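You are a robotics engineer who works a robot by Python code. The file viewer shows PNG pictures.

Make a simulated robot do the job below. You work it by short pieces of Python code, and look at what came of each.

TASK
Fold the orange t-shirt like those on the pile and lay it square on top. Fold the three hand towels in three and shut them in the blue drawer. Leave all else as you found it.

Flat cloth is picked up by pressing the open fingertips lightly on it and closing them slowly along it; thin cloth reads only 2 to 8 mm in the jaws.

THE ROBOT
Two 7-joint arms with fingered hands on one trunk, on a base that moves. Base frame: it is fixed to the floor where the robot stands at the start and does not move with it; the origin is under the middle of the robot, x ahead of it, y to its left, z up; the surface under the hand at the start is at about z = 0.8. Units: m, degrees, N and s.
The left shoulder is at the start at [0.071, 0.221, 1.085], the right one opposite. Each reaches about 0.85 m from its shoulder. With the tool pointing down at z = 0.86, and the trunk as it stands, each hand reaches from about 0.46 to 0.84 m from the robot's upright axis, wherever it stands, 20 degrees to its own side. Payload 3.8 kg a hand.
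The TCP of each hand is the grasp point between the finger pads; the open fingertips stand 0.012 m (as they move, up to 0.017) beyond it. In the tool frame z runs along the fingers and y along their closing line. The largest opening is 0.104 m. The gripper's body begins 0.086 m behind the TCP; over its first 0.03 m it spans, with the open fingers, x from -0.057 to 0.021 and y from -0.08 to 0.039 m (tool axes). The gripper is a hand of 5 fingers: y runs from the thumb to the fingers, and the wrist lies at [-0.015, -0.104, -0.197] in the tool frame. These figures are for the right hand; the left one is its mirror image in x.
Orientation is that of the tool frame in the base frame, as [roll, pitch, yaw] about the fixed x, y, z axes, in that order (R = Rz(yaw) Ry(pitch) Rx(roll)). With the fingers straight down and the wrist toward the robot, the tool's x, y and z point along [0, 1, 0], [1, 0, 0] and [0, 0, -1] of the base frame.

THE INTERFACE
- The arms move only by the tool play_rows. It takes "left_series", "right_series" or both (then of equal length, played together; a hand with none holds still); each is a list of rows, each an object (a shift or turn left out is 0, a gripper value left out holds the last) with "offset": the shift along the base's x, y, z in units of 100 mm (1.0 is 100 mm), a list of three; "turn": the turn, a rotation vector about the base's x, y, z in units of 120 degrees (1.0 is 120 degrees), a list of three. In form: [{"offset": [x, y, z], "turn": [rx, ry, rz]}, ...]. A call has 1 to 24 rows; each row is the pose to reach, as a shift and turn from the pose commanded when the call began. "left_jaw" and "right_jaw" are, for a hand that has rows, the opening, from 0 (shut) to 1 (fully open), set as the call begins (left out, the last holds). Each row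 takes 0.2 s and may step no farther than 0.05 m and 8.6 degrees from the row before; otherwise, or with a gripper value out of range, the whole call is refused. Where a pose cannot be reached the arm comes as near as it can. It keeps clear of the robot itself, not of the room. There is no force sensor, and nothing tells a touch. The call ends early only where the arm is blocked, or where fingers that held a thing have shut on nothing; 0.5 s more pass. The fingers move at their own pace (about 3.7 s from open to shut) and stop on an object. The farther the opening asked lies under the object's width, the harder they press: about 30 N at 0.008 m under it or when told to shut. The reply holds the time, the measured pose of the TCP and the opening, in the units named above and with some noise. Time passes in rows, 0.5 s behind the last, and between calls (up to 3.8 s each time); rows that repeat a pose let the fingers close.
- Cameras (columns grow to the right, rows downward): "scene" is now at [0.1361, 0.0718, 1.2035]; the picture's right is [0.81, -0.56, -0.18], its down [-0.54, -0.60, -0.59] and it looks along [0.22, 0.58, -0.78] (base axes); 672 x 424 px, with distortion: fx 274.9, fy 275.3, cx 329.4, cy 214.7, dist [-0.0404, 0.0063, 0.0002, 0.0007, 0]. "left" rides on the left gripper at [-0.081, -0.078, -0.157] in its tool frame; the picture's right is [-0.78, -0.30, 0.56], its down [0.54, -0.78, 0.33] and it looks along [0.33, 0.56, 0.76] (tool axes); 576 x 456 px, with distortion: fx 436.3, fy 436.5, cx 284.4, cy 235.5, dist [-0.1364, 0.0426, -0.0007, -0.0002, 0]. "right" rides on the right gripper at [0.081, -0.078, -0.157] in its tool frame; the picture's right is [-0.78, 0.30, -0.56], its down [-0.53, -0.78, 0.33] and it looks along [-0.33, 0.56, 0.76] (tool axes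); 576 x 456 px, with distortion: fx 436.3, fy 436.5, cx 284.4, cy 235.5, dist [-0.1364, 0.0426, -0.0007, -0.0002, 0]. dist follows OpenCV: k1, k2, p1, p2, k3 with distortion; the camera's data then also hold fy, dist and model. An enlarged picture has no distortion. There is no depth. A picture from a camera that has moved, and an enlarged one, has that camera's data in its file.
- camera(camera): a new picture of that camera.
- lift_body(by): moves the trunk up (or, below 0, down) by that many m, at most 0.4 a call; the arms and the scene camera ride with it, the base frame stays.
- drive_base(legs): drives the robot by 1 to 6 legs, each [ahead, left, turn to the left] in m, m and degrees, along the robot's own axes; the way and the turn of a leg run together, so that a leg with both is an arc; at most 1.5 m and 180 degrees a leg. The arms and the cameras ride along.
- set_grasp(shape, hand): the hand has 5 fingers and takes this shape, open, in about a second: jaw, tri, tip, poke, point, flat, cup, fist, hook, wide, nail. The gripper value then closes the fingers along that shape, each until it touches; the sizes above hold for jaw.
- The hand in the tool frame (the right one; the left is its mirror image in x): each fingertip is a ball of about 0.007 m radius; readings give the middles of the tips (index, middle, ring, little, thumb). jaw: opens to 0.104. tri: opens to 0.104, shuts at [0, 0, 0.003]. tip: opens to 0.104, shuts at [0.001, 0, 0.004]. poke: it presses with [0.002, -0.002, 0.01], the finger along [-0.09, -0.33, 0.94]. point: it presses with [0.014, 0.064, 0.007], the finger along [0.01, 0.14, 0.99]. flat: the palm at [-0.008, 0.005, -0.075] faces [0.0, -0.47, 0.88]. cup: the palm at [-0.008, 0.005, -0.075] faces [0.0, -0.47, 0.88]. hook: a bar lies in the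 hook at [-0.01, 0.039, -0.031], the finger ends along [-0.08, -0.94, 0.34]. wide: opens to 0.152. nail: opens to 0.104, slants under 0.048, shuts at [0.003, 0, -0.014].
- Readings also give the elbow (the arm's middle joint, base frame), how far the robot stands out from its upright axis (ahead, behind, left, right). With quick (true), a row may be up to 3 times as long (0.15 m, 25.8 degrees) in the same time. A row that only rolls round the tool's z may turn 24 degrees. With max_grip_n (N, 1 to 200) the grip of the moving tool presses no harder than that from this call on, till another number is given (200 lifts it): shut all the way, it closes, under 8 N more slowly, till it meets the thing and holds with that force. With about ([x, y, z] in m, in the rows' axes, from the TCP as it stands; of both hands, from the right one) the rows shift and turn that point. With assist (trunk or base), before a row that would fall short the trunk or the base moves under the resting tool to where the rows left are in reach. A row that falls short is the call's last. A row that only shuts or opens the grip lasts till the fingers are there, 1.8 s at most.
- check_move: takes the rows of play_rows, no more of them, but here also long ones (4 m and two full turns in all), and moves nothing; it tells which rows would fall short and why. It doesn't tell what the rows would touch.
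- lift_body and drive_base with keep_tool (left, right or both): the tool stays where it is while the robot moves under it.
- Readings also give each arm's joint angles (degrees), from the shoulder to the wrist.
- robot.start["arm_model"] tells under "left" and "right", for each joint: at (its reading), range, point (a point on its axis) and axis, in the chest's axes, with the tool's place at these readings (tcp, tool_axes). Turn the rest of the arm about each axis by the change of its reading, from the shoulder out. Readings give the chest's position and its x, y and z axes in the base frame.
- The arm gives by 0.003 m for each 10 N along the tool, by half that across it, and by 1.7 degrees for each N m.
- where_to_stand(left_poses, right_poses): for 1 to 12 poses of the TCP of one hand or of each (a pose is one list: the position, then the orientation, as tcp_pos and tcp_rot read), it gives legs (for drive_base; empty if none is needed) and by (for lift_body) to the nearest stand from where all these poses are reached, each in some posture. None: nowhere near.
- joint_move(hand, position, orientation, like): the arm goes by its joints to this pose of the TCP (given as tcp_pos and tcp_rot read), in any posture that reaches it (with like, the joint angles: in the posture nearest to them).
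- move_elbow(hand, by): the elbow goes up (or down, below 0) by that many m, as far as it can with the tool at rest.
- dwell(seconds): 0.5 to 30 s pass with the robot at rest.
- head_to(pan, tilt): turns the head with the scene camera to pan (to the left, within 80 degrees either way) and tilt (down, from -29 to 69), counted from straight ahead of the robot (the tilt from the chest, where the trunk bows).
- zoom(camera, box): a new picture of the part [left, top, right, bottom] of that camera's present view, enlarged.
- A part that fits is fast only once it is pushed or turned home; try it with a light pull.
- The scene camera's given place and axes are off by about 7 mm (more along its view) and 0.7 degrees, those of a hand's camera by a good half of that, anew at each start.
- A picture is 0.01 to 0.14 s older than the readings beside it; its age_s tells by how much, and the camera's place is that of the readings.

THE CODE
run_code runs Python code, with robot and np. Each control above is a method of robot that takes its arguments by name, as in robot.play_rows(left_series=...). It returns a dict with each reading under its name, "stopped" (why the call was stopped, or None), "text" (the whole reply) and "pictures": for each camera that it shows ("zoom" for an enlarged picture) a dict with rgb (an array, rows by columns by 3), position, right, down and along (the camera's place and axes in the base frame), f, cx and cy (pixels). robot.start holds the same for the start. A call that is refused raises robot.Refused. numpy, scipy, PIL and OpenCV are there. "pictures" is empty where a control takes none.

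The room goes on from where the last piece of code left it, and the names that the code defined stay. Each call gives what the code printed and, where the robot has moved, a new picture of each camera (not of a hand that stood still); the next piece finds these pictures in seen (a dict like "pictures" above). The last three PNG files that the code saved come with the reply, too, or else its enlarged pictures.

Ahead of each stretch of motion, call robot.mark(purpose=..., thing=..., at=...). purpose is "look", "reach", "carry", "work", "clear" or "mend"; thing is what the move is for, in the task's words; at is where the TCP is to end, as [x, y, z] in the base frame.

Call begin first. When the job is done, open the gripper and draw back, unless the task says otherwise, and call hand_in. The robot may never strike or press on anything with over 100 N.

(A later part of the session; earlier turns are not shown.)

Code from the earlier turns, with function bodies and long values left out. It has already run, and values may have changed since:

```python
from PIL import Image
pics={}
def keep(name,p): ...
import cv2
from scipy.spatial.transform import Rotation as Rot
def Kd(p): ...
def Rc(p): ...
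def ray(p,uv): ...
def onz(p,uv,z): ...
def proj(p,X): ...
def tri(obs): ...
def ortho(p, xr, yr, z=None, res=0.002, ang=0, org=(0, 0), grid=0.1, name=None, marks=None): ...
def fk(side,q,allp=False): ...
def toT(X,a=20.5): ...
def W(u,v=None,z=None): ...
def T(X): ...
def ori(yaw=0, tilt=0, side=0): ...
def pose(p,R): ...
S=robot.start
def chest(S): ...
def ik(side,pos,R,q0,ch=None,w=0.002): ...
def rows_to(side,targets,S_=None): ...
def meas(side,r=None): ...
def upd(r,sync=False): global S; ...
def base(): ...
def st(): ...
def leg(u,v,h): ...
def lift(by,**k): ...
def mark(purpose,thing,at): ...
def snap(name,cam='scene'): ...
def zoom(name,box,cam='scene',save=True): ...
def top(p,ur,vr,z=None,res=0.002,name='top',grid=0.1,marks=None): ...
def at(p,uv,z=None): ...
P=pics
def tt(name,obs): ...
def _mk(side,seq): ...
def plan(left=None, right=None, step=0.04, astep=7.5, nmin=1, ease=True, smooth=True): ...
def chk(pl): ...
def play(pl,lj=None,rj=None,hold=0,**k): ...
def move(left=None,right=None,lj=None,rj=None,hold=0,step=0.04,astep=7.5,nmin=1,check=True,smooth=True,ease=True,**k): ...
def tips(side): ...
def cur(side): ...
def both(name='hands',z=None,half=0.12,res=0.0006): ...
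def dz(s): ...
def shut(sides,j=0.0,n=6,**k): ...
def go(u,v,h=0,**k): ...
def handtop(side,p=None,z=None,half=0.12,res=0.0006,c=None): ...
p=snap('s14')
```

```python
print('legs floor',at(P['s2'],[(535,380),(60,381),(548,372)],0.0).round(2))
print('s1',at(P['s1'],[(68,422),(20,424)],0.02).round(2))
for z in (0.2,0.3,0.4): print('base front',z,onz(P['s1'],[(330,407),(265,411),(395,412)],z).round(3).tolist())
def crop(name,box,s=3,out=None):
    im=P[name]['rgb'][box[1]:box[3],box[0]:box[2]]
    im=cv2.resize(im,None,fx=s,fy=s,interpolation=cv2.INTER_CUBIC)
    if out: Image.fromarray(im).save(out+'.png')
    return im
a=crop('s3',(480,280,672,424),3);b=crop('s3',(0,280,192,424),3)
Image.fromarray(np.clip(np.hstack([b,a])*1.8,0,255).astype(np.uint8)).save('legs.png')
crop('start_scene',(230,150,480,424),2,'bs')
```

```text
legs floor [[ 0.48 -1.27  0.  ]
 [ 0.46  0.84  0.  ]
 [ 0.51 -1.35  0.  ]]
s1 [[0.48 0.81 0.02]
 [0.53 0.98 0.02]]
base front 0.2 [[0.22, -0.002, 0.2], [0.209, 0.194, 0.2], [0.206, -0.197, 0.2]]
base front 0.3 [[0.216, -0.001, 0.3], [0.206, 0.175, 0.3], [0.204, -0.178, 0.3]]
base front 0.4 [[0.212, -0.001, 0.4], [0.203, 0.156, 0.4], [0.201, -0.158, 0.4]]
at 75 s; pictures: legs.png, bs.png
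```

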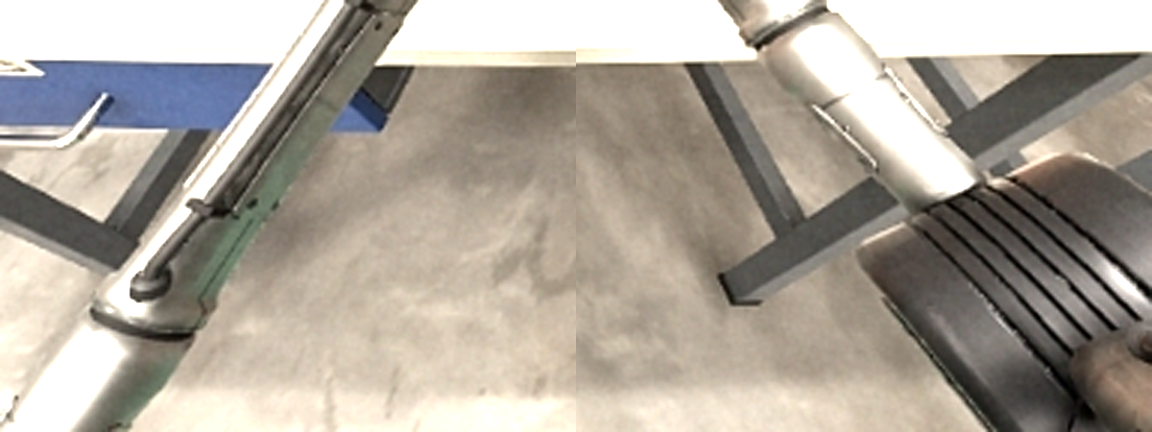

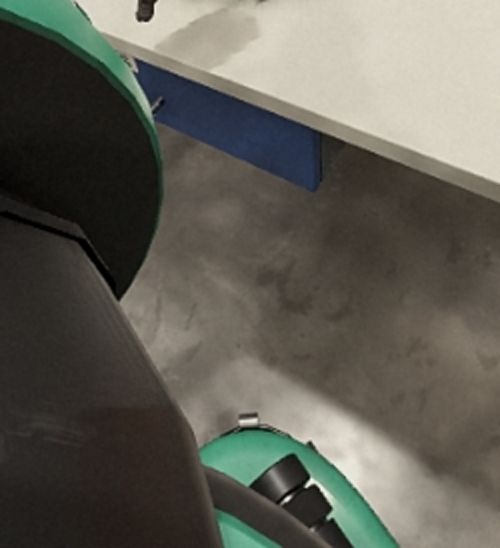

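```python
def rel(b,p,R):
    # pose given in table frame for a stand b=(u,v,h) -> same pose relative to the present stand
    c=base(); Rz=Rot.from_euler('z',c[2]-b[2],degrees=True).as_matrix()
    return Rz@(np.array(p,float)-[b[0],b[1],0])+[c[0],c[1],0], Rz@R
def chk_at(b,left=None,right=None):
    f=lambda w: None if w is None else [rel(b,p,R) for p,R in w]
    return chk(plan(f(left),f(right)))[:420]
for b in ((0.2,-0.9,40),(0.2,-0.85,35),(0.2,-0.92,50)):
  for yl,yr in ((70,110),(75,105),(80,100)):
    print(b,yl,yr,chk_at(b,
      left=[((0.62,-0.58,0.9),ori(yl)),((0.63,-0.60,0.812),ori(yl)),((0.63,-0.42,1.0),ori(yl,-10))],
      right=[((0.82,-0.62,0.9),ori(yr)),((0.80,-0.60,0.812),ori(yr)),((0.80,-0.42,1.0),ori(yr,-10))]))
print('mirror',chk_at((0.22,-0.6,0),left=[((0.62,-0.55,0.9),ori(-90)),((0.63,-0.60,0.812),ori(-90)),((0.63,-0.42,1.0),ori(-90,10))],
      right=[((0.82,-0.66,0.9),ori(90)),((0.80,-0.60,0.812),ori(90)),((0.80,-0.42,1.0),ori(90,-10))]))
```

```text
(0.2, -0.9, 40) 70 110 right hand would fall short: row 20, 21, 22, 23, 24 (row 20: the arm is stretched; short by 0.015 m and 1.0 degrees; no clear posture reaches the last pose from here; it does with the base 0.2 m ahead and 0.0 to the left; with assist the robot looks for a place from which the rows are in reach)
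(0.2, -0.9, 40) 75 105 right hand would fall short: row 20, 21, 22, 23, 24 (row 20: the arm is stretched; short by 0.024 m and 1.0 degrees; no clear posture reaches the last pose from here; it does with the base 0.2 m ahead and 0.0 to the left; with assist the robot looks for a place from which the rows are in reach)
(0.2, -0.9, 40) 80 100 right hand would fall short: row 20, 21, 22, 23, 24 (row 20: the arm is stretched; short by 0.008 m and 0.0 degrees; no clear posture reaches the last pose from here; it does with the base 0.2 m ahead and 0.0 to the left; with assist the robot looks for a place from which the rows are in reach)
(0.2, -0.85, 35) 70 110 right hand would fall short: row 21, 22, 23, 24 (row 21: the arm is stretched; short by 0.039 m and 1.0 degrees; no clear posture reaches the last pose from here; it does with the base 0.2 m ahead and 0.0 to the left; with assist the robot looks for a place from which the rows are in reach)
(0.2, -0.85, 35) 75 105 right hand would fall short: row 21, 22, 23, 24 (row 21: the arm is stretched; short by 0.023 m and 1.0 degrees; no clear posture reaches the last pose from here; it does with the base 0.2 m ahead and 0.0 to the left; with assist the robot looks for a place from which the rows are in reach)
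(0.2, -0.85, 35) 80 100 right hand would fall short: row 21, 22, 23, 24 (row 21: the arm is stretched; short by 0.008 m and 0.0 degrees; no clear posture reaches the last pose from here; it does with the base 0.2 m ahead and 0.0 to the left; with assist the robot looks for a place from which the rows are in reach)
(0.2, -0.92, 50) 70 110 right hand would fall short: row 21, 22, 23, 24 (row 21: the arm is stretched; short by 0.015 m and 0.0 degrees; no clear posture reaches the last pose from here; it does with the base 0.2 m ahead and 0.0 to the left; with assist the robot looks for a place from which the rows are in reach)
(0.2, -0.92, 50) 75 105 right hand would fall short: row 22, 23, 24 (row 22: the arm is stretched; short by 0.034 m and 1.0 degrees; no clear posture reaches the last pose from here; it does with the base 0.2 m ahead and 0.0 to the left; with assist the robot looks for a place from which the rows are in reach)
(0.2, -0.92, 50) 80 100 right hand would fall short: row 22, 23, 24 (row 22: the arm is stretched; short by 0.022 m and 1.0 degrees; no clear posture reaches the last pose from here; it does with the base 0.1 m ahead and 0.0 to the left and the trunk moved by -0.15; with assist the robot looks for a place from which the rows are in reach)
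mirror right hand would fall short: row 24 (row 24: joint 2 at its end (1 is at the shoulder); short by 0.052 m and 2.0 degrees; no clear posture reaches the last pose from here; it does with the base 0.1 m ahead and 0.0 to the left; it does with the tool turned by [27.0, -12.0, 4.0] degrees about the base axes; with assist the robot looks for a place from which the rows are in reach)
at 75 s; pictures: scene
```

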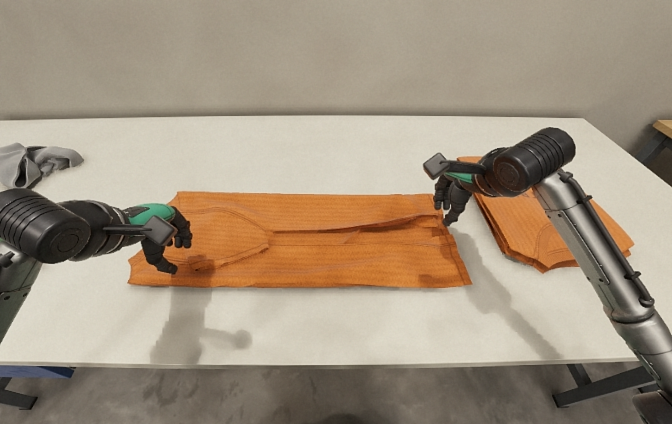

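```python
mark('look','table edge and my own trunk',cur('right'))
r=robot.head_to(pan=0,tilt=69); upd(r)
p=snap('sd'); print(T(p['position']))
top(p,(-0.1,0.9),(-0.9,0.2),z=0.79,res=0.002)
```

```text
[ 0.2989949  -0.35849873  1.2435    ]
at 76 s; pictures: scene, top.png
```

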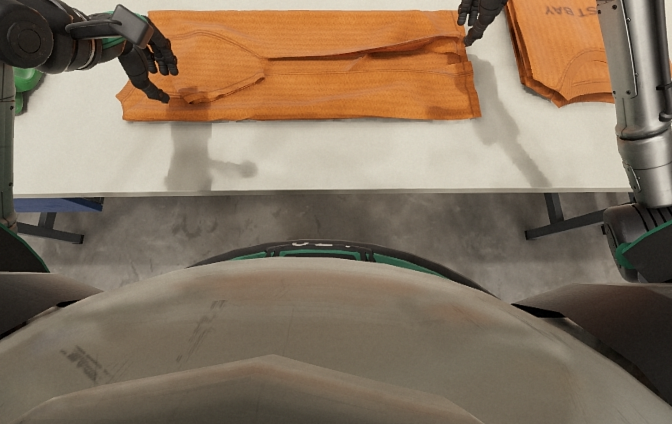

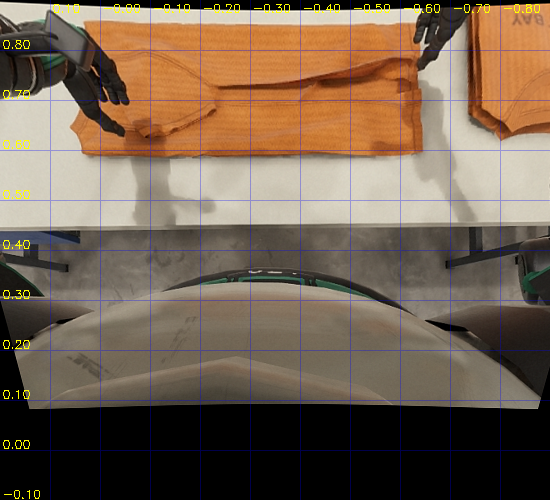

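```python
for h in (40,50,55):
  for dv in (0.14,0.2):
    b=(0.22,-0.60-dv,h); yl,yr=72,108
    print(b,chk_at(b,
      left=[((0.62,-0.58,0.9),ori(yl)),((0.63,-0.60,0.812),ori(yl)),((0.63,-0.48,1.0),ori(yl,-10)),((0.63,-0.35,0.83),ori(yl,-20))],
      right=[((0.82,-0.62,0.9),ori(yr)),((0.80,-0.60,0.812),ori(yr)),((0.80,-0.48,1.0),ori(yr,-10)),((0.80,-0.35,0.83),ori(yr,-20))])[:200])
```

```text
(0.22, -0.74, 40) right hand would fall short: row 23, 24 (row 23: the arm is stretched; short by 0.063 m and 3.0 degrees; the last pose is in reach with the trunk moved by -0.1 m; with assist the robot looks for a pla
(0.22, -0.8, 40) right hand would fall short: row 20, 21, 22, 23, 24 (row 20: the arm is stretched; short by 0.003 m and 0.0 degrees; no clear posture reaches the last pose from here; it does with the base 0.1 m ahead
(0.22, -0.74, 50) right hand would fall short: row 24 (row 24: the arm is stretched; short by 0.007 m and 0.0 degrees; the last pose is in reach with the trunk moved by -0.15 m; with assist the robot looks for a place 
(0.22, -0.8, 50) right hand would fall short: row 23, 24 (row 23: the arm is stretched; short by 0.076 m and 3.0 degrees; the last pose is in reach with the trunk moved by -0.15 m; with assist the robot looks for a pl
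(0.22, -0.74, 55) left hand would fall short: row 12, 13, 14, 15 (row 12: joint 2 at its end (1 is at the shoulder); short by 0.004 m and 0.0 degrees; another posture of the arm reaches the last pose; with assist the r
(0.22, -0.8, 55) right hand would fall short: row 23, 24 (row 23: the arm is stretched; short by 0.036 m and 1.0 degrees; the last pose is in reach with the trunk moved by -0.2 m; with assist the robot looks for a pla
at 76 s; pictures: scene
```

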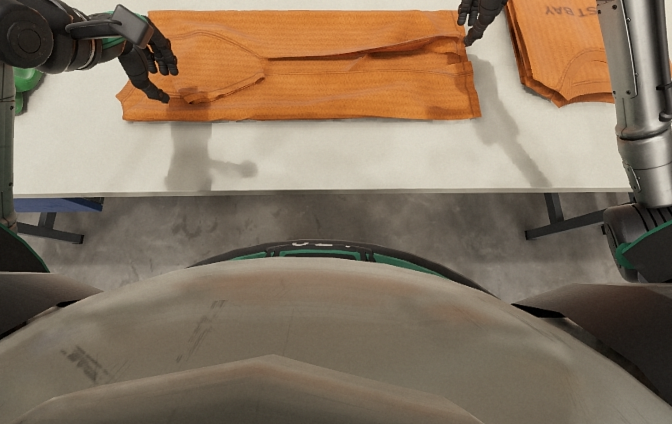

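```python
mark('reach','orange t-shirt hem corners',(0.80,-0.598,0.84))
go(0.22,-0.74,47); st()
upd(robot.head_to(pan=-5,tilt=45))
YL,YR=72,108
move(left=[((0.55,-0.52,0.89),ori(64)),((0.632,-0.602,0.84),ori(YL))],right=[((0.79,-0.58,0.89),ori(90)),((0.803,-0.596,0.84),ori(YR))],lj=0.28,rj=0.28)
st()
both(z=0.806)
```

```text
t 79.2 base [ 0.22  -0.741 46.9  ] trunk [-0.229, 0.228] chest [ 0.226 -0.731  1.156] pitch 7.9
  left [ 0.3096 -0.2608  0.8899] cmd [ 0.3096 -0.2608  0.8899] rot [179.9   0.  157.5] w 0.0371 q [1.5, 38.2, 4.4, 139.9, 30.0, -91.0, 25.8] elb [-0.04 -0.43  0.92]
  right [ 0.7307 -0.5138  0.9007] cmd [ 0.7307 -0.5138  0.9007] rot [179.8   0.1 157.2] w 0.0234 q [29.6, 37.8, -17.7, 120.1, 28.7, -90.4, 31.2] elb [ 0.62 -0.89  0.94]
t 86.2 base [ 0.22  -0.741 46.9  ] trunk [-0.229, 0.228] chest [ 0.227 -0.733  1.157] pitch 7.8
  left [ 0.6323 -0.6035  0.8409] cmd [ 0.632 -0.602  0.84 ] rot [ 179.8    0.  -177.8] w 0.0295 q [78.3, -21.1, -95.1, 75.5, 39.7, -106.9, 118.4] elb [ 0.36 -0.46  1.06]
  right [ 0.8038 -0.5967  0.8401] cmd [ 0.803 -0.596  0.84 ] rot [ 179.9   -0.3 -141.8] w 0.0256 q [26.9, 48.3, -7.0, 90.7, 80.1, -82.3, -53.5] elb [ 0.64 -0.93  0.98]
at 86 s; pictures: scene, right, left, hands.png
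```

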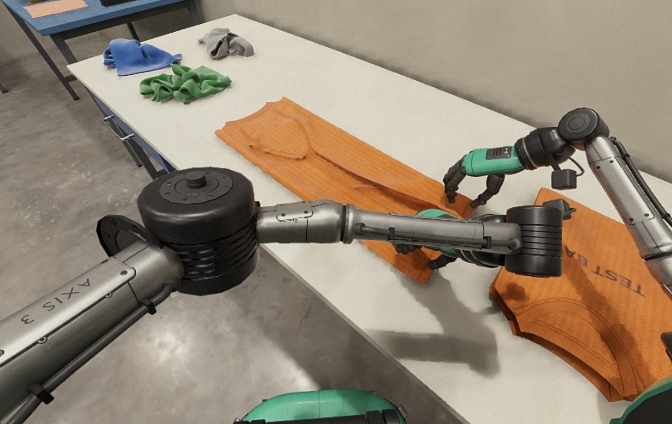

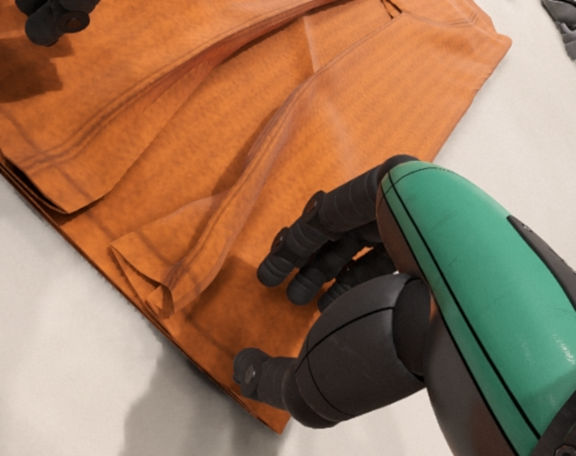

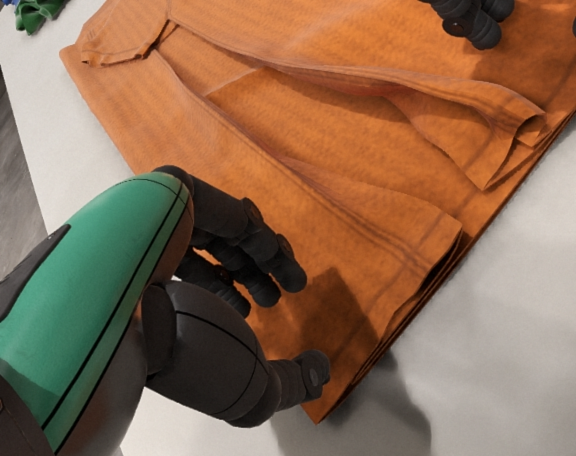

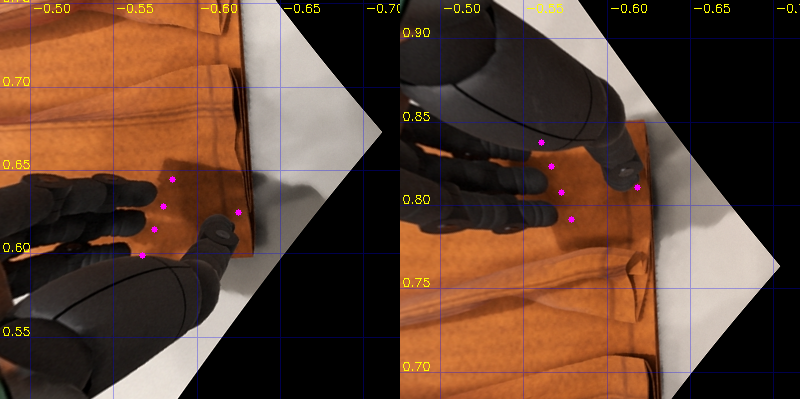

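```python
move(left=[((0.636,-0.597,0.8145),None)],right=[((0.803,-0.591,0.8155),None)],step=0.012)
print([round(dz(s),4) for s in ('left','right')])
if min(dz('left'),dz('right'))<0.0015:
    zl=0.8145-(0.002 if dz('left')<0.0015 else 0); zr=0.8155-(0.002 if dz('right')<0.0015 else 0)
    move(left=[((0.636,-0.597,zl),None)],right=[((0.803,-0.591,zr),None)],check=False)
    print([round(dz(s),4) for s in ('left','right')])
shut(('left','right'),n=6)
mark('work','fold the orange t-shirt in half',(0.803,0.01,0.84))
move(left=[((0.636,-0.58,0.86),None)],right=[((0.803,-0.574,0.86),None)],step=0.015)
st()
```

```text
[np.float64(0.0021), np.float64(0.0019)]
t 92.6 base [ 0.22  -0.741 46.9  ] trunk [-0.229, 0.228] chest [ 0.227 -0.733  1.156] pitch 7.8
  left [ 0.6366 -0.5812  0.8604] cmd [ 0.636 -0.58   0.86 ] rot [ 179.8   -0.1 -177.8] w 0.0 q [77.5, -18.1, -90.2, 77.5, 36.3, -109.2, 113.8] elb [ 0.35 -0.45  1.06]
  right [ 0.8036 -0.575   0.8599] cmd [ 0.803 -0.574  0.86 ] rot [ 179.8   -0.3 -141.9] w 0.0022 q [32.5, 46.7, -9.8, 89.8, 78.7, -84.2, -50.6] elb [ 0.65 -0.91  0.98]
at 93 s; pictures: scene, right, left
```

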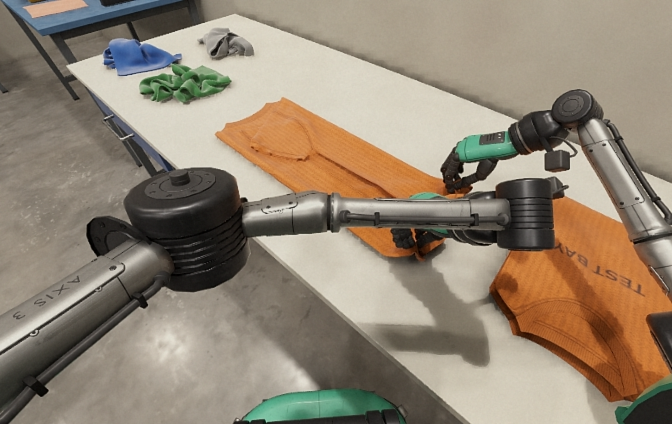

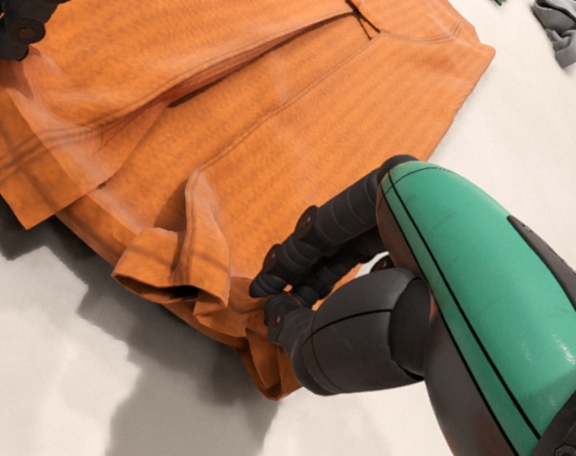

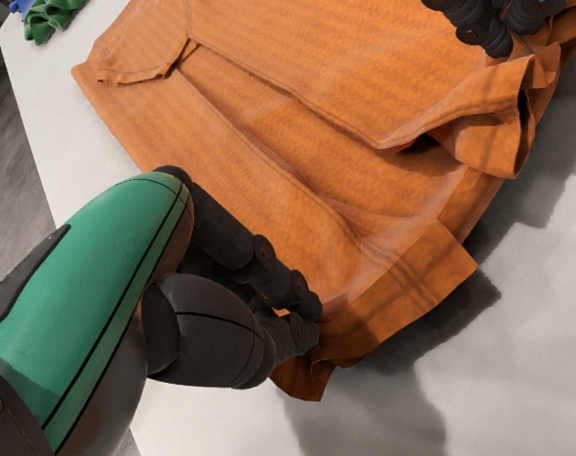

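```python
move(left=[((0.636,-0.535,0.935),ori(YL,-2)),((0.636,-0.475,1.0),ori(YL,-4))],right=[((0.803,-0.529,0.935),ori(YR,-2)),((0.803,-0.469,1.0),ori(YR,-4))],step=0.025)
st()
b=base(); go(0.22,b[1]+0.36,47); st()
p=snap('s15')
top(p,(0.45,1.05),(-0.6,0.2),z=0.8,res=0.001)
```

```text
t 98.1 base [ 0.22  -0.741 46.9  ] trunk [-0.229, 0.228] chest [ 0.228 -0.733  1.156] pitch 7.9
  left [ 0.6368 -0.4756  0.9999] cmd [ 0.636 -0.475  1.   ] rot [-175.9   -0.4 -177.7] w 0.0 q [106.9, -3.4, -90.0, 82.3, 67.8, -101.9, 106.9] elb [ 0.32 -0.38  1.2 ]
  right [ 0.8038 -0.4696  0.9992] cmd [ 0.803 -0.469  1.   ] rot [-176.3   -0.1 -141.6] w 0.0022 q [67.0, 33.6, -24.1, 75.0, 70.7, -97.9, -39.6] elb [ 0.68 -0.79  1.05]
t 101.6 base [ 0.219 -0.376 47.2  ] trunk [-0.228, 0.228] chest [ 0.225 -0.37   1.156] pitch 7.9
  left [ 0.6331 -0.1113  0.9999] cmd [ 0.6331 -0.1113  0.9999] rot [-175.8    0.  -177.4] w 0.0 q [106.8, -3.2, -89.8, 82.6, 67.6, -101.8, 107.2] elb [ 0.32 -0.01  1.2 ]
  right [ 0.7999 -0.1038  0.9989] cmd [ 0.7999 -0.1038  0.9989] rot [-175.9   -0.3 -141.4] w 0.0022 q [67.3, 33.5, -24.4, 74.7, 70.5, -98.2, -39.4] elb [ 0.68 -0.42  1.05]
at 102 s; pictures: scene, right, left, top.png
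```

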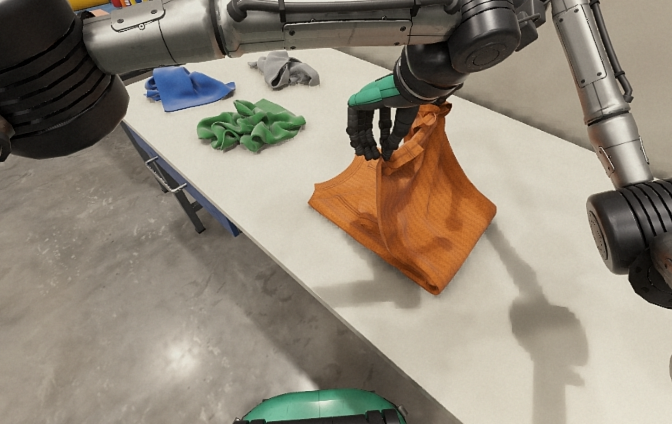

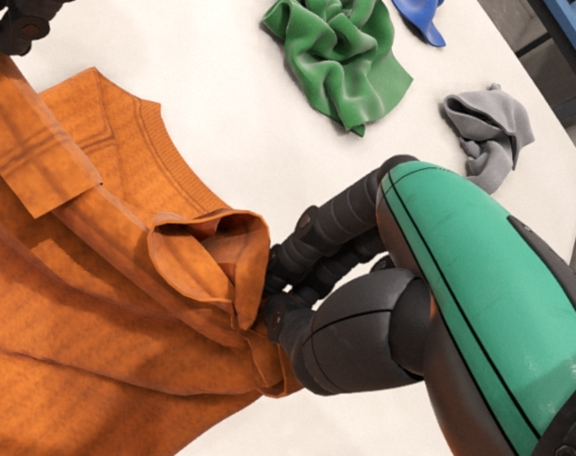

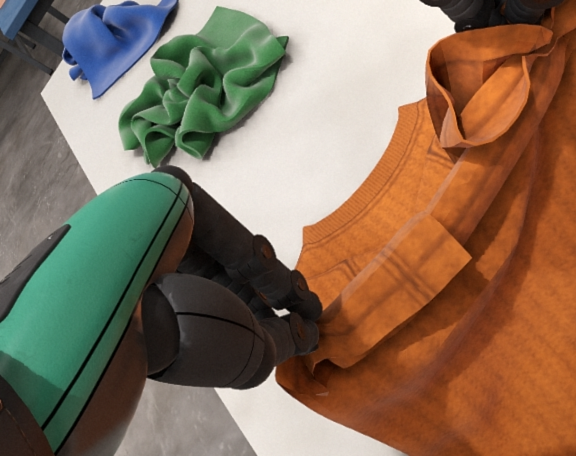

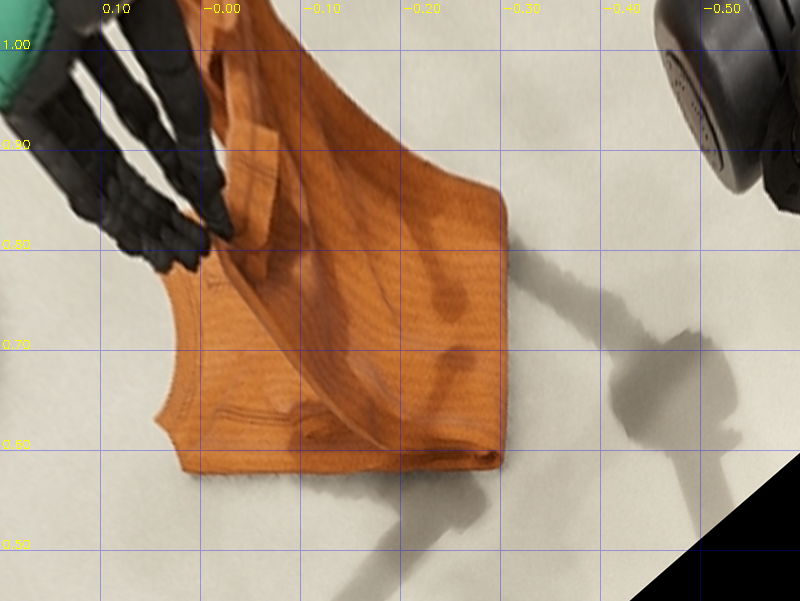

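```python
move(left=[((0.633,-0.068,0.925),ori(YL,-10)),((0.633,-0.036,0.842),ori(YL,-16))],right=[((0.802,-0.064,0.925),ori(YR,-10)),((0.802,-0.034,0.842),ori(YR,-14))],step=0.025)
st()
p=snap('s16')
top(p,(0.45,1.05),(-0.45,0.2),z=0.805,res=0.001)
zoom('z1',[290,90,520,310])
```

```text
t 103.9 base [ 0.219 -0.376 47.2  ] trunk [-0.228, 0.228] chest [ 0.225 -0.371  1.156] pitch 7.8
  left [ 0.6326 -0.0363  0.8421] cmd [ 0.633 -0.036  0.842] rot [-164.3    0.  -177.7] w 0.0 q [90.7, 4.0, -96.1, 72.5, 63.7, -83.5, 96.6] elb [0.29 0.02 1.11]
  right [ 0.8017 -0.0342  0.8425] cmd [ 0.802 -0.034  0.842] rot [-166.2    0.2 -141.6] w 0.0022 q [69.0, 18.5, -36.4, 47.0, 57.9, -82.6, -49.3] elb [ 0.65 -0.35  1.04]
at 104 s; pictures: scene, right, left, top.png, z1.png
```

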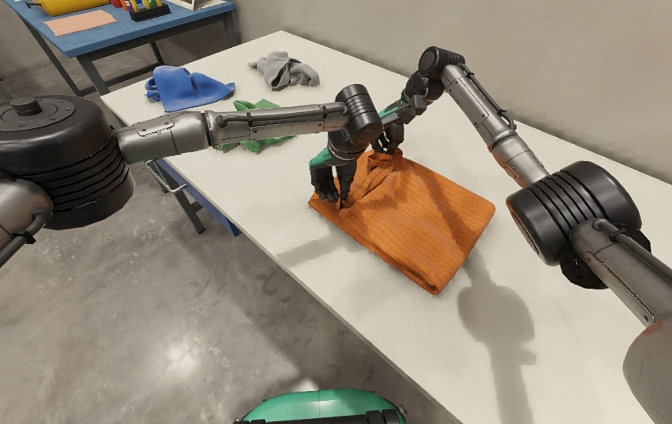

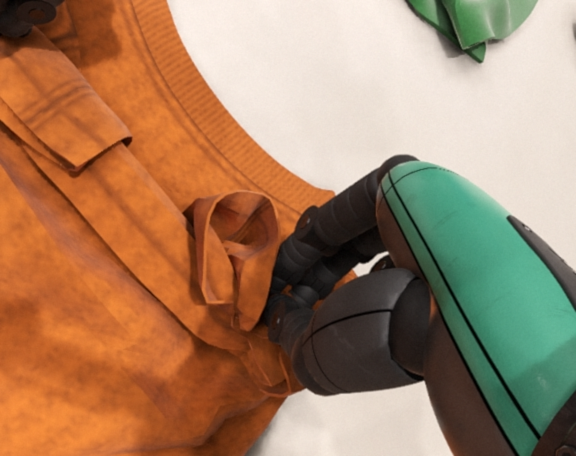

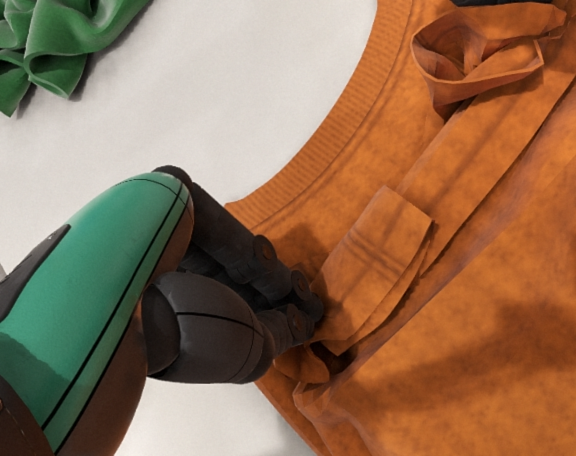

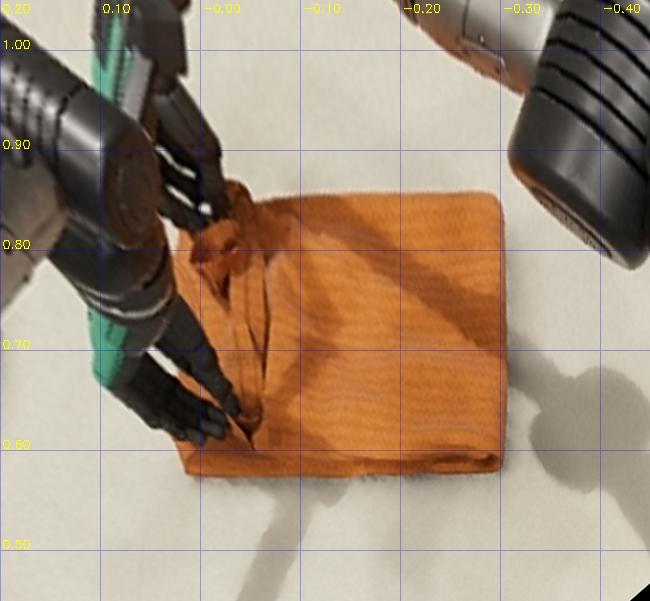

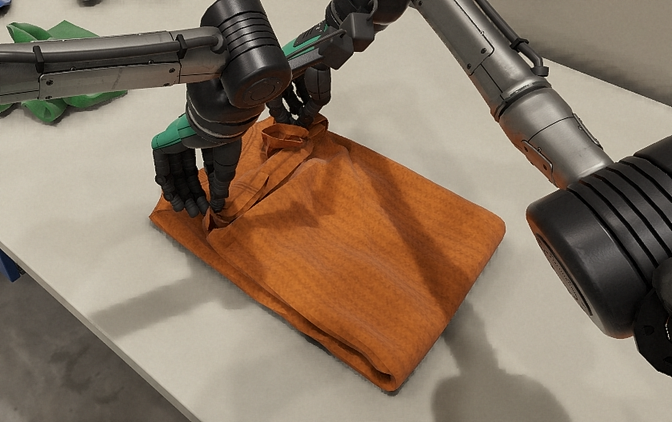

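```python
move(left=[((0.624,-0.022,0.836),ori(YL,-16))],right=[((0.804,-0.022,0.836),ori(YR,-14))],step=0.012)
mark('clear','orange t-shirt',(0.804,0.03,0.87))
shut(('left','right'),j=0.4,n=4)
move(left=[((0.624,0.012,0.838),ori(YL,-4)),((0.624,0.03,0.845),ori(YL,0)),((0.626,0.03,0.885),ori(YL,0))],right=[((0.804,0.012,0.838),ori(YR,-3)),((0.804,0.03,0.845),ori(YR,0)),((0.802,0.03,0.885),ori(YR,0))],step=0.018)
st()
p=snap('s17')
top(p,(0.45,1.05),(-0.45,0.2),z=0.805,res=0.001)
zoom('z1',[290,90,520,310])
both(z=0.81)
```

```text
t 108.3 base [ 0.219 -0.376 47.2  ] trunk [-0.228, 0.228] chest [ 0.225 -0.37   1.156] pitch 7.9
  left [0.6255 0.0296 0.885 ] cmd [0.626 0.03  0.885] rot [ 179.9    0.1 -177.7] w 0.0418 q [97.1, 9.8, -100.3, 81.0, 53.8, -85.1, 101.0] elb [0.27 0.04 1.14]
  right [0.8016 0.0295 0.8854] cmd [0.802 0.03  0.885] rot [-180.     0.1 -141.6] w 0.0407 q [76.4, 12.0, -30.0, 33.1, 63.1, -75.8, -57.4] elb [ 0.64 -0.32  1.07]
at 108 s; pictures: scene, right, left, top.png, z1.png, hands.png
```

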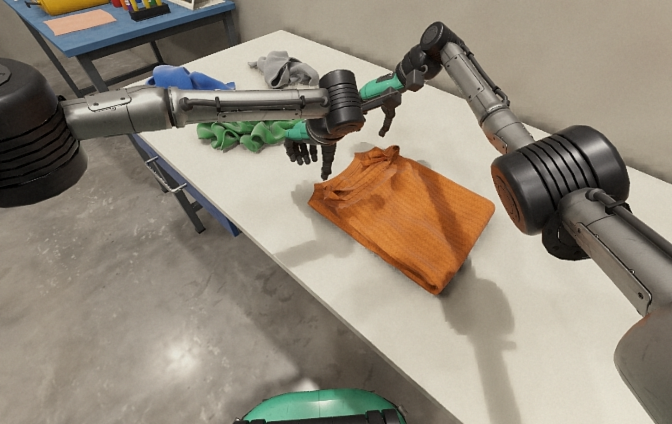

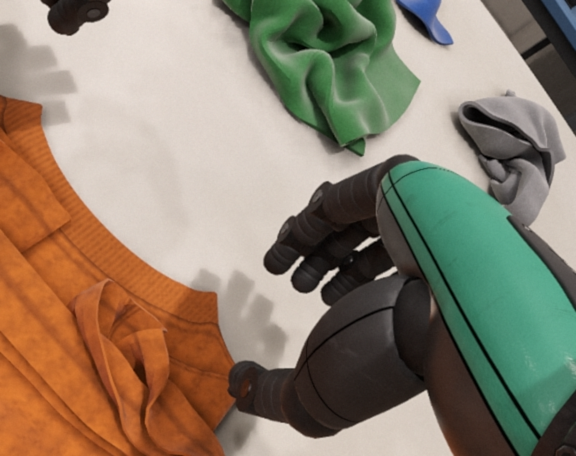

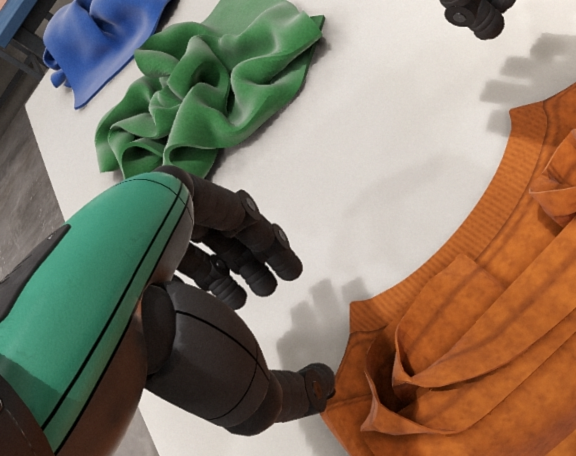

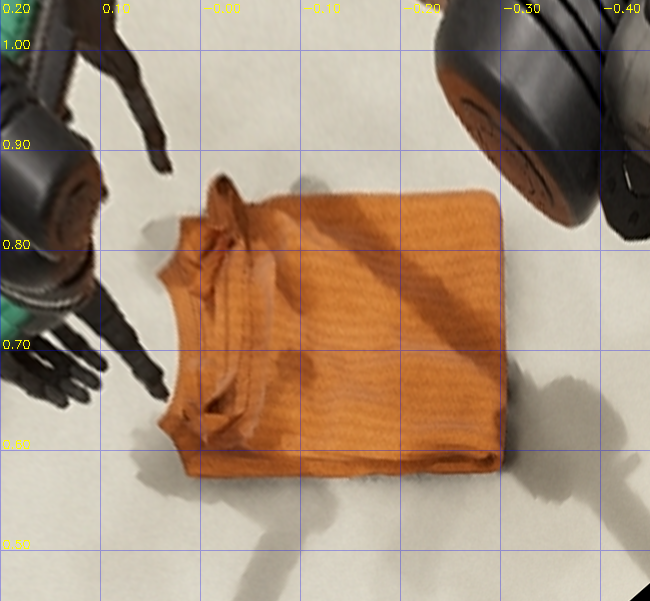

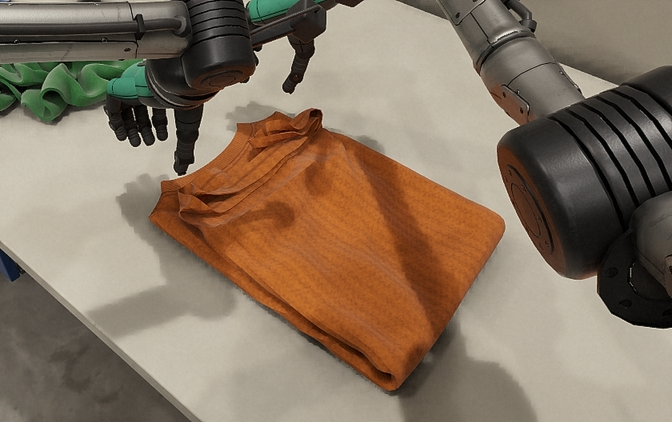

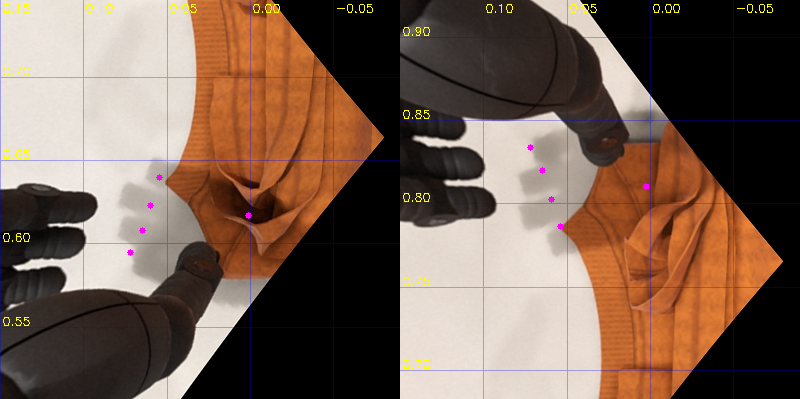

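```python
mark('reach','folded orange t-shirt at its collar end',(0.80,-0.012,0.82))
move(left=[((0.621,-0.012,0.858),ori(YL,-5))],right=[((0.80,-0.012,0.858),ori(YR,-5))],lj=0.68,rj=0.68,step=0.012,hold=2)
st()
both(z=0.808,half=0.1,res=0.0005)
zoom('z1',[295,130,425,230])
```

```text
t 109.8 base [ 0.219 -0.376 47.2  ] trunk [-0.228, 0.228] chest [ 0.225 -0.37   1.156] pitch 7.9
  left [ 0.6211 -0.0123  0.8579] cmd [ 0.621 -0.012  0.858] rot [-175.2    0.1 -177.7] w 0.0713 q [94.5, 7.5, -100.4, 81.7, 56.4, -85.3, 103.8] elb [0.28 0.03 1.13]
  right [ 0.8    -0.0123  0.8581] cmd [ 0.8   -0.012  0.858] rot [-175.2    0.1 -141.7] w 0.0724 q [67.8, 18.3, -31.1, 47.9, 61.3, -79.4, -51.9] elb [ 0.65 -0.35  1.03]
at 110 s; pictures: scene, right, left, hands.png, z1.png
```

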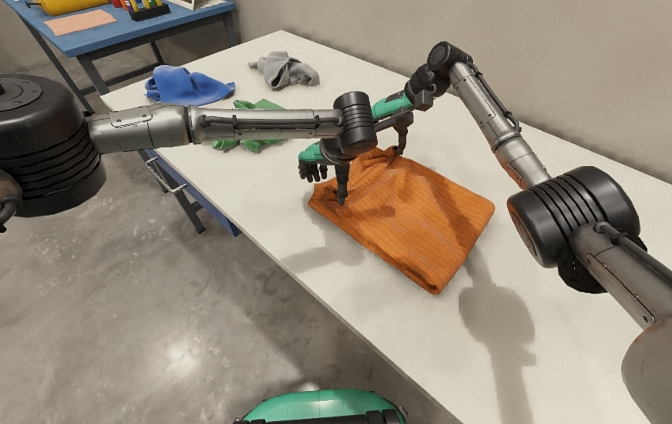

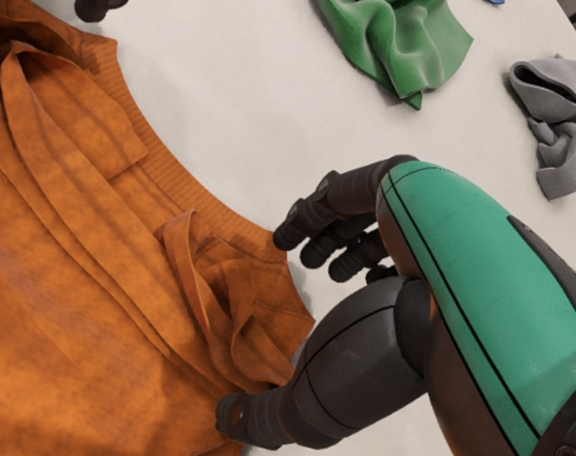

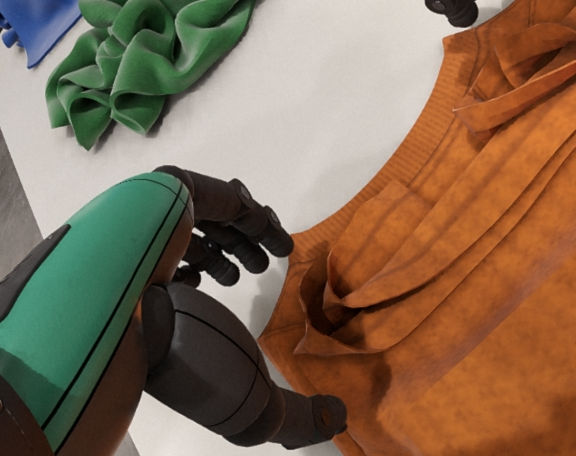

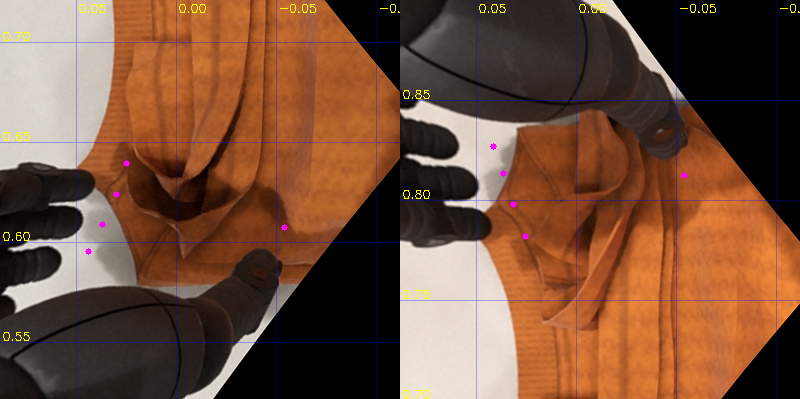

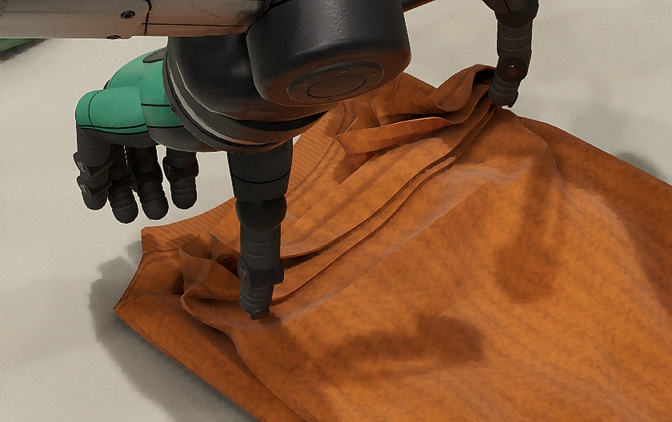

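```python
def touch(tg,z0,want=0.003,zmin=0.806,step=0.015):
    # tg: side->(u,v); go down to z0, then on till the arm gives by about `want`
    z={s:(z0[s] if isinstance(z0,dict) else z0) for s in tg}
    move(**{s:[((tg[s][0],tg[s][1],z[s]),None)] for s in tg},step=step)
    for i in range(4):
        d={s:dz(s) for s in tg}; print({s:(round(z[s],4),round(float(d[s]),4)) for s in tg})
        need={s:(0.004 if d[s]<0.0012 else want-d[s]) for s in tg if d[s]<want-0.001 and z[s]>zmin}
        if not need: break
        for s in need: z[s]=max(zmin,z[s]-need[s])
        move(**{s:[((tg[s][0],tg[s][1],z[s]),None)] for s in need},check=False)
touch({'left':(0.629,-0.008),'right':(0.797,-0.013)},{'left':0.8165,'right':0.818})
st()
pics['l18']=snap('l18','left');pics['r18']=snap('r18','right')
```

```text
{'left': (0.8165, 0.0038), 'right': (0.818, 0.0018)}
{'left': (0.8165, 0.0042), 'right': (np.float64(0.8168), 0.0022)}
t 111.8 base [ 0.219 -0.376 47.2  ] trunk [-0.228, 0.228] chest [ 0.224 -0.371  1.156] pitch 7.8
  left [ 0.6289 -0.0089  0.8207] cmd [ 0.629  -0.008   0.8165] rot [-175.8    0.2 -177.7] w 0.0727 q [90.5, 5.1, -102.2, 76.4, 52.9, -81.9, 103.9] elb [0.29 0.02 1.11]
  right [ 0.796  -0.0138  0.819 ] cmd [ 0.797  -0.013   0.8168] rot [-175.4    0.3 -141.7] w 0.0716 q [65.0, 17.4, -31.1, 45.5, 60.9, -75.4, -54.7] elb [ 0.64 -0.35  1.02]
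at 112 s; pictures: scene, right, left
```

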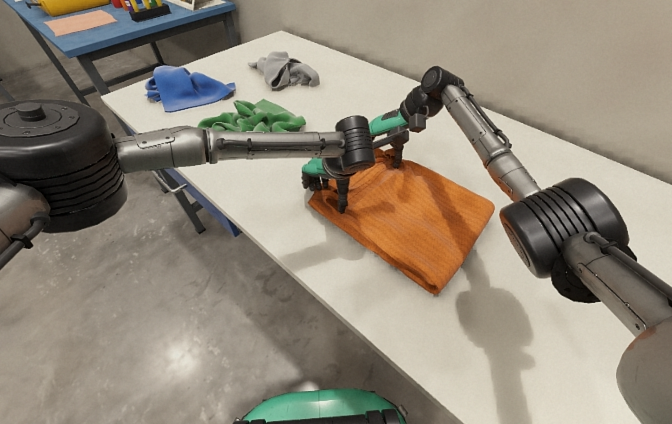

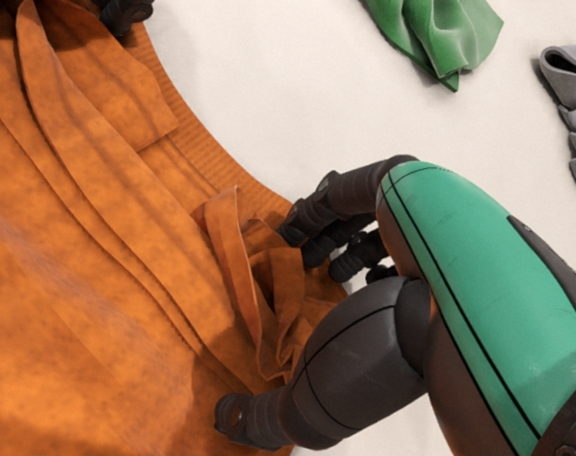

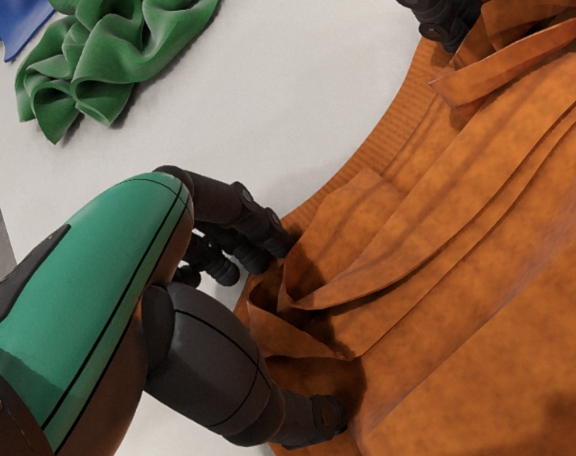

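```python
move(left=[((0.629,-0.007,0.8155),ori(YL,-8))],right=[((0.797,-0.012,0.8155),ori(YR,-7))],check=False)
print([ (round(meas(s)[0][2],4),S[s+'_tcp_rot']) for s in ('left','right')]); print(tips('left').round(4),tips('right').round(4))
shut(('left','right'),n=13)
st()
```

```text
[(np.float64(0.8214), [-173.4, 0.3, -177.6]), (np.float64(0.8202), [-173.4, 0.2, -141.5])]
[[ 0.6455  0.0284  0.8133]
 [ 0.6306  0.0322  0.8129]
 [ 0.614   0.033   0.817 ]
 [ 0.6009  0.0399  0.8295]
 [ 0.6199 -0.0393  0.8225]] [[ 0.7781  0.0255  0.8115]
 [ 0.7939  0.0305  0.8122]
 [ 0.8096  0.0367  0.814 ]
 [ 0.8226  0.0419  0.8274]
 [ 0.8084 -0.0543  0.8221]]
t 118.6 base [ 0.219 -0.376 47.2  ] trunk [-0.228, 0.228] chest [ 0.224 -0.371  1.156] pitch 7.8
  left [ 0.6292 -0.0077  0.8197] cmd [ 0.629  -0.007   0.8155] rot [-172.2    0.3 -177.6] w 0.0036 q [89.8, 5.5, -100.4, 74.3, 55.8, -80.9, 100.6] elb [0.29 0.02 1.11]
  right [ 0.7964 -0.013   0.8187] cmd [ 0.797  -0.012   0.8155] rot [-172.9    0.1 -141.5] w 0.0 q [67.1, 16.0, -32.5, 42.4, 59.6, -76.2, -54.5] elb [ 0.64 -0.35  1.03]
at 119 s; pictures: scene, right, left
```

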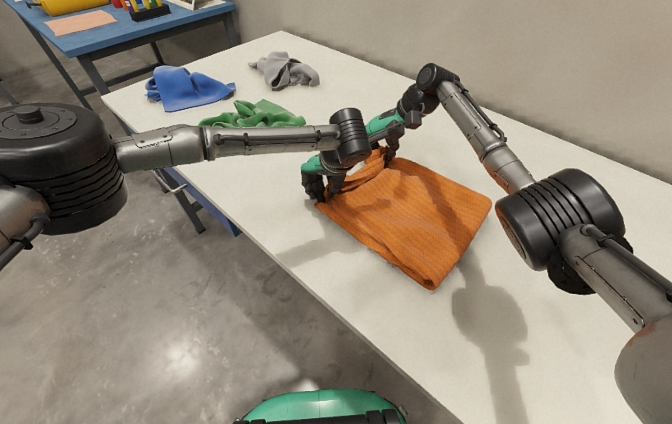

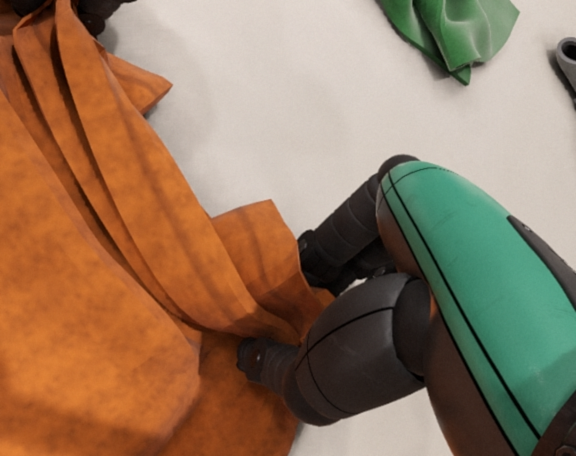

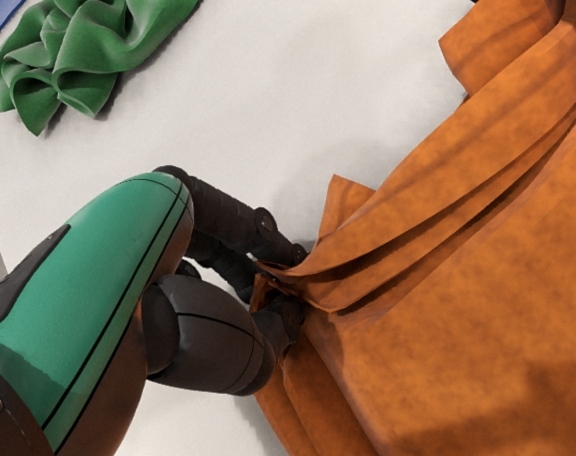

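```python
print(S['left_fingertips'],S['right_fingertips'])
mark('carry','folded orange t-shirt',(0.62,-0.95,0.86))
move(left=[((0.629,-0.015,0.862),None)],right=[((0.797,-0.02,0.862),None)],step=0.012)
st(); print(S['left_fingertips'],S['right_fingertips'])
zoom('z1',[285,120,455,260])
```

```text
[[-0.0114, 0.013, 0.0053], [0.0106, 0.0115, 0.0048], [0.0264, 0.003, 0.0009], [0.0421, 0.0055, -0.0123], [-0.0006, 0.0038, -0.003]] [[0.006, 0.002, 0.0043], [-0.0119, 0.0033, 0.0045], [-0.0283, -0.0003, 0.0016], [-0.0421, 0.038, -0.0119], [0.0009, -0.0184, 0.003]]
t 121.3 base [ 0.219 -0.376 47.2  ] trunk [-0.228, 0.228] chest [ 0.225 -0.371  1.156] pitch 7.9
  left [ 0.6287 -0.0156  0.8621] cmd [ 0.629 -0.015  0.862] rot [-171.9    0.  -177.6] w 0.0036 q [94.2, 6.2, -98.5, 77.9, 59.4, -85.0, 100.5] elb [0.28 0.03 1.13]
  right [ 0.7966 -0.0211  0.8626] cmd [ 0.797 -0.02   0.862] rot [-172.9    0.  -141.6] w 0.0 q [67.9, 19.9, -33.5, 50.8, 61.9, -81.3, -49.2] elb [ 0.65 -0.36  1.03]
[[-0.0114, 0.013, 0.0053], [0.0106, 0.0115, 0.0048], [0.0264, 0.003, 0.0009], [0.0421, 0.0055, -0.0123], [-0.0006, 0.0038, -0.003]] [[0.006, 0.002, 0.0043], [-0.0119, 0.0016, 0.0045], [-0.0283, -0.0003, 0.0016], [-0.0421, 0.038, -0.0119], [0.0009, -0.0184, 0.003]]
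at 122 s; pictures: scene, right, left, z1.png
```

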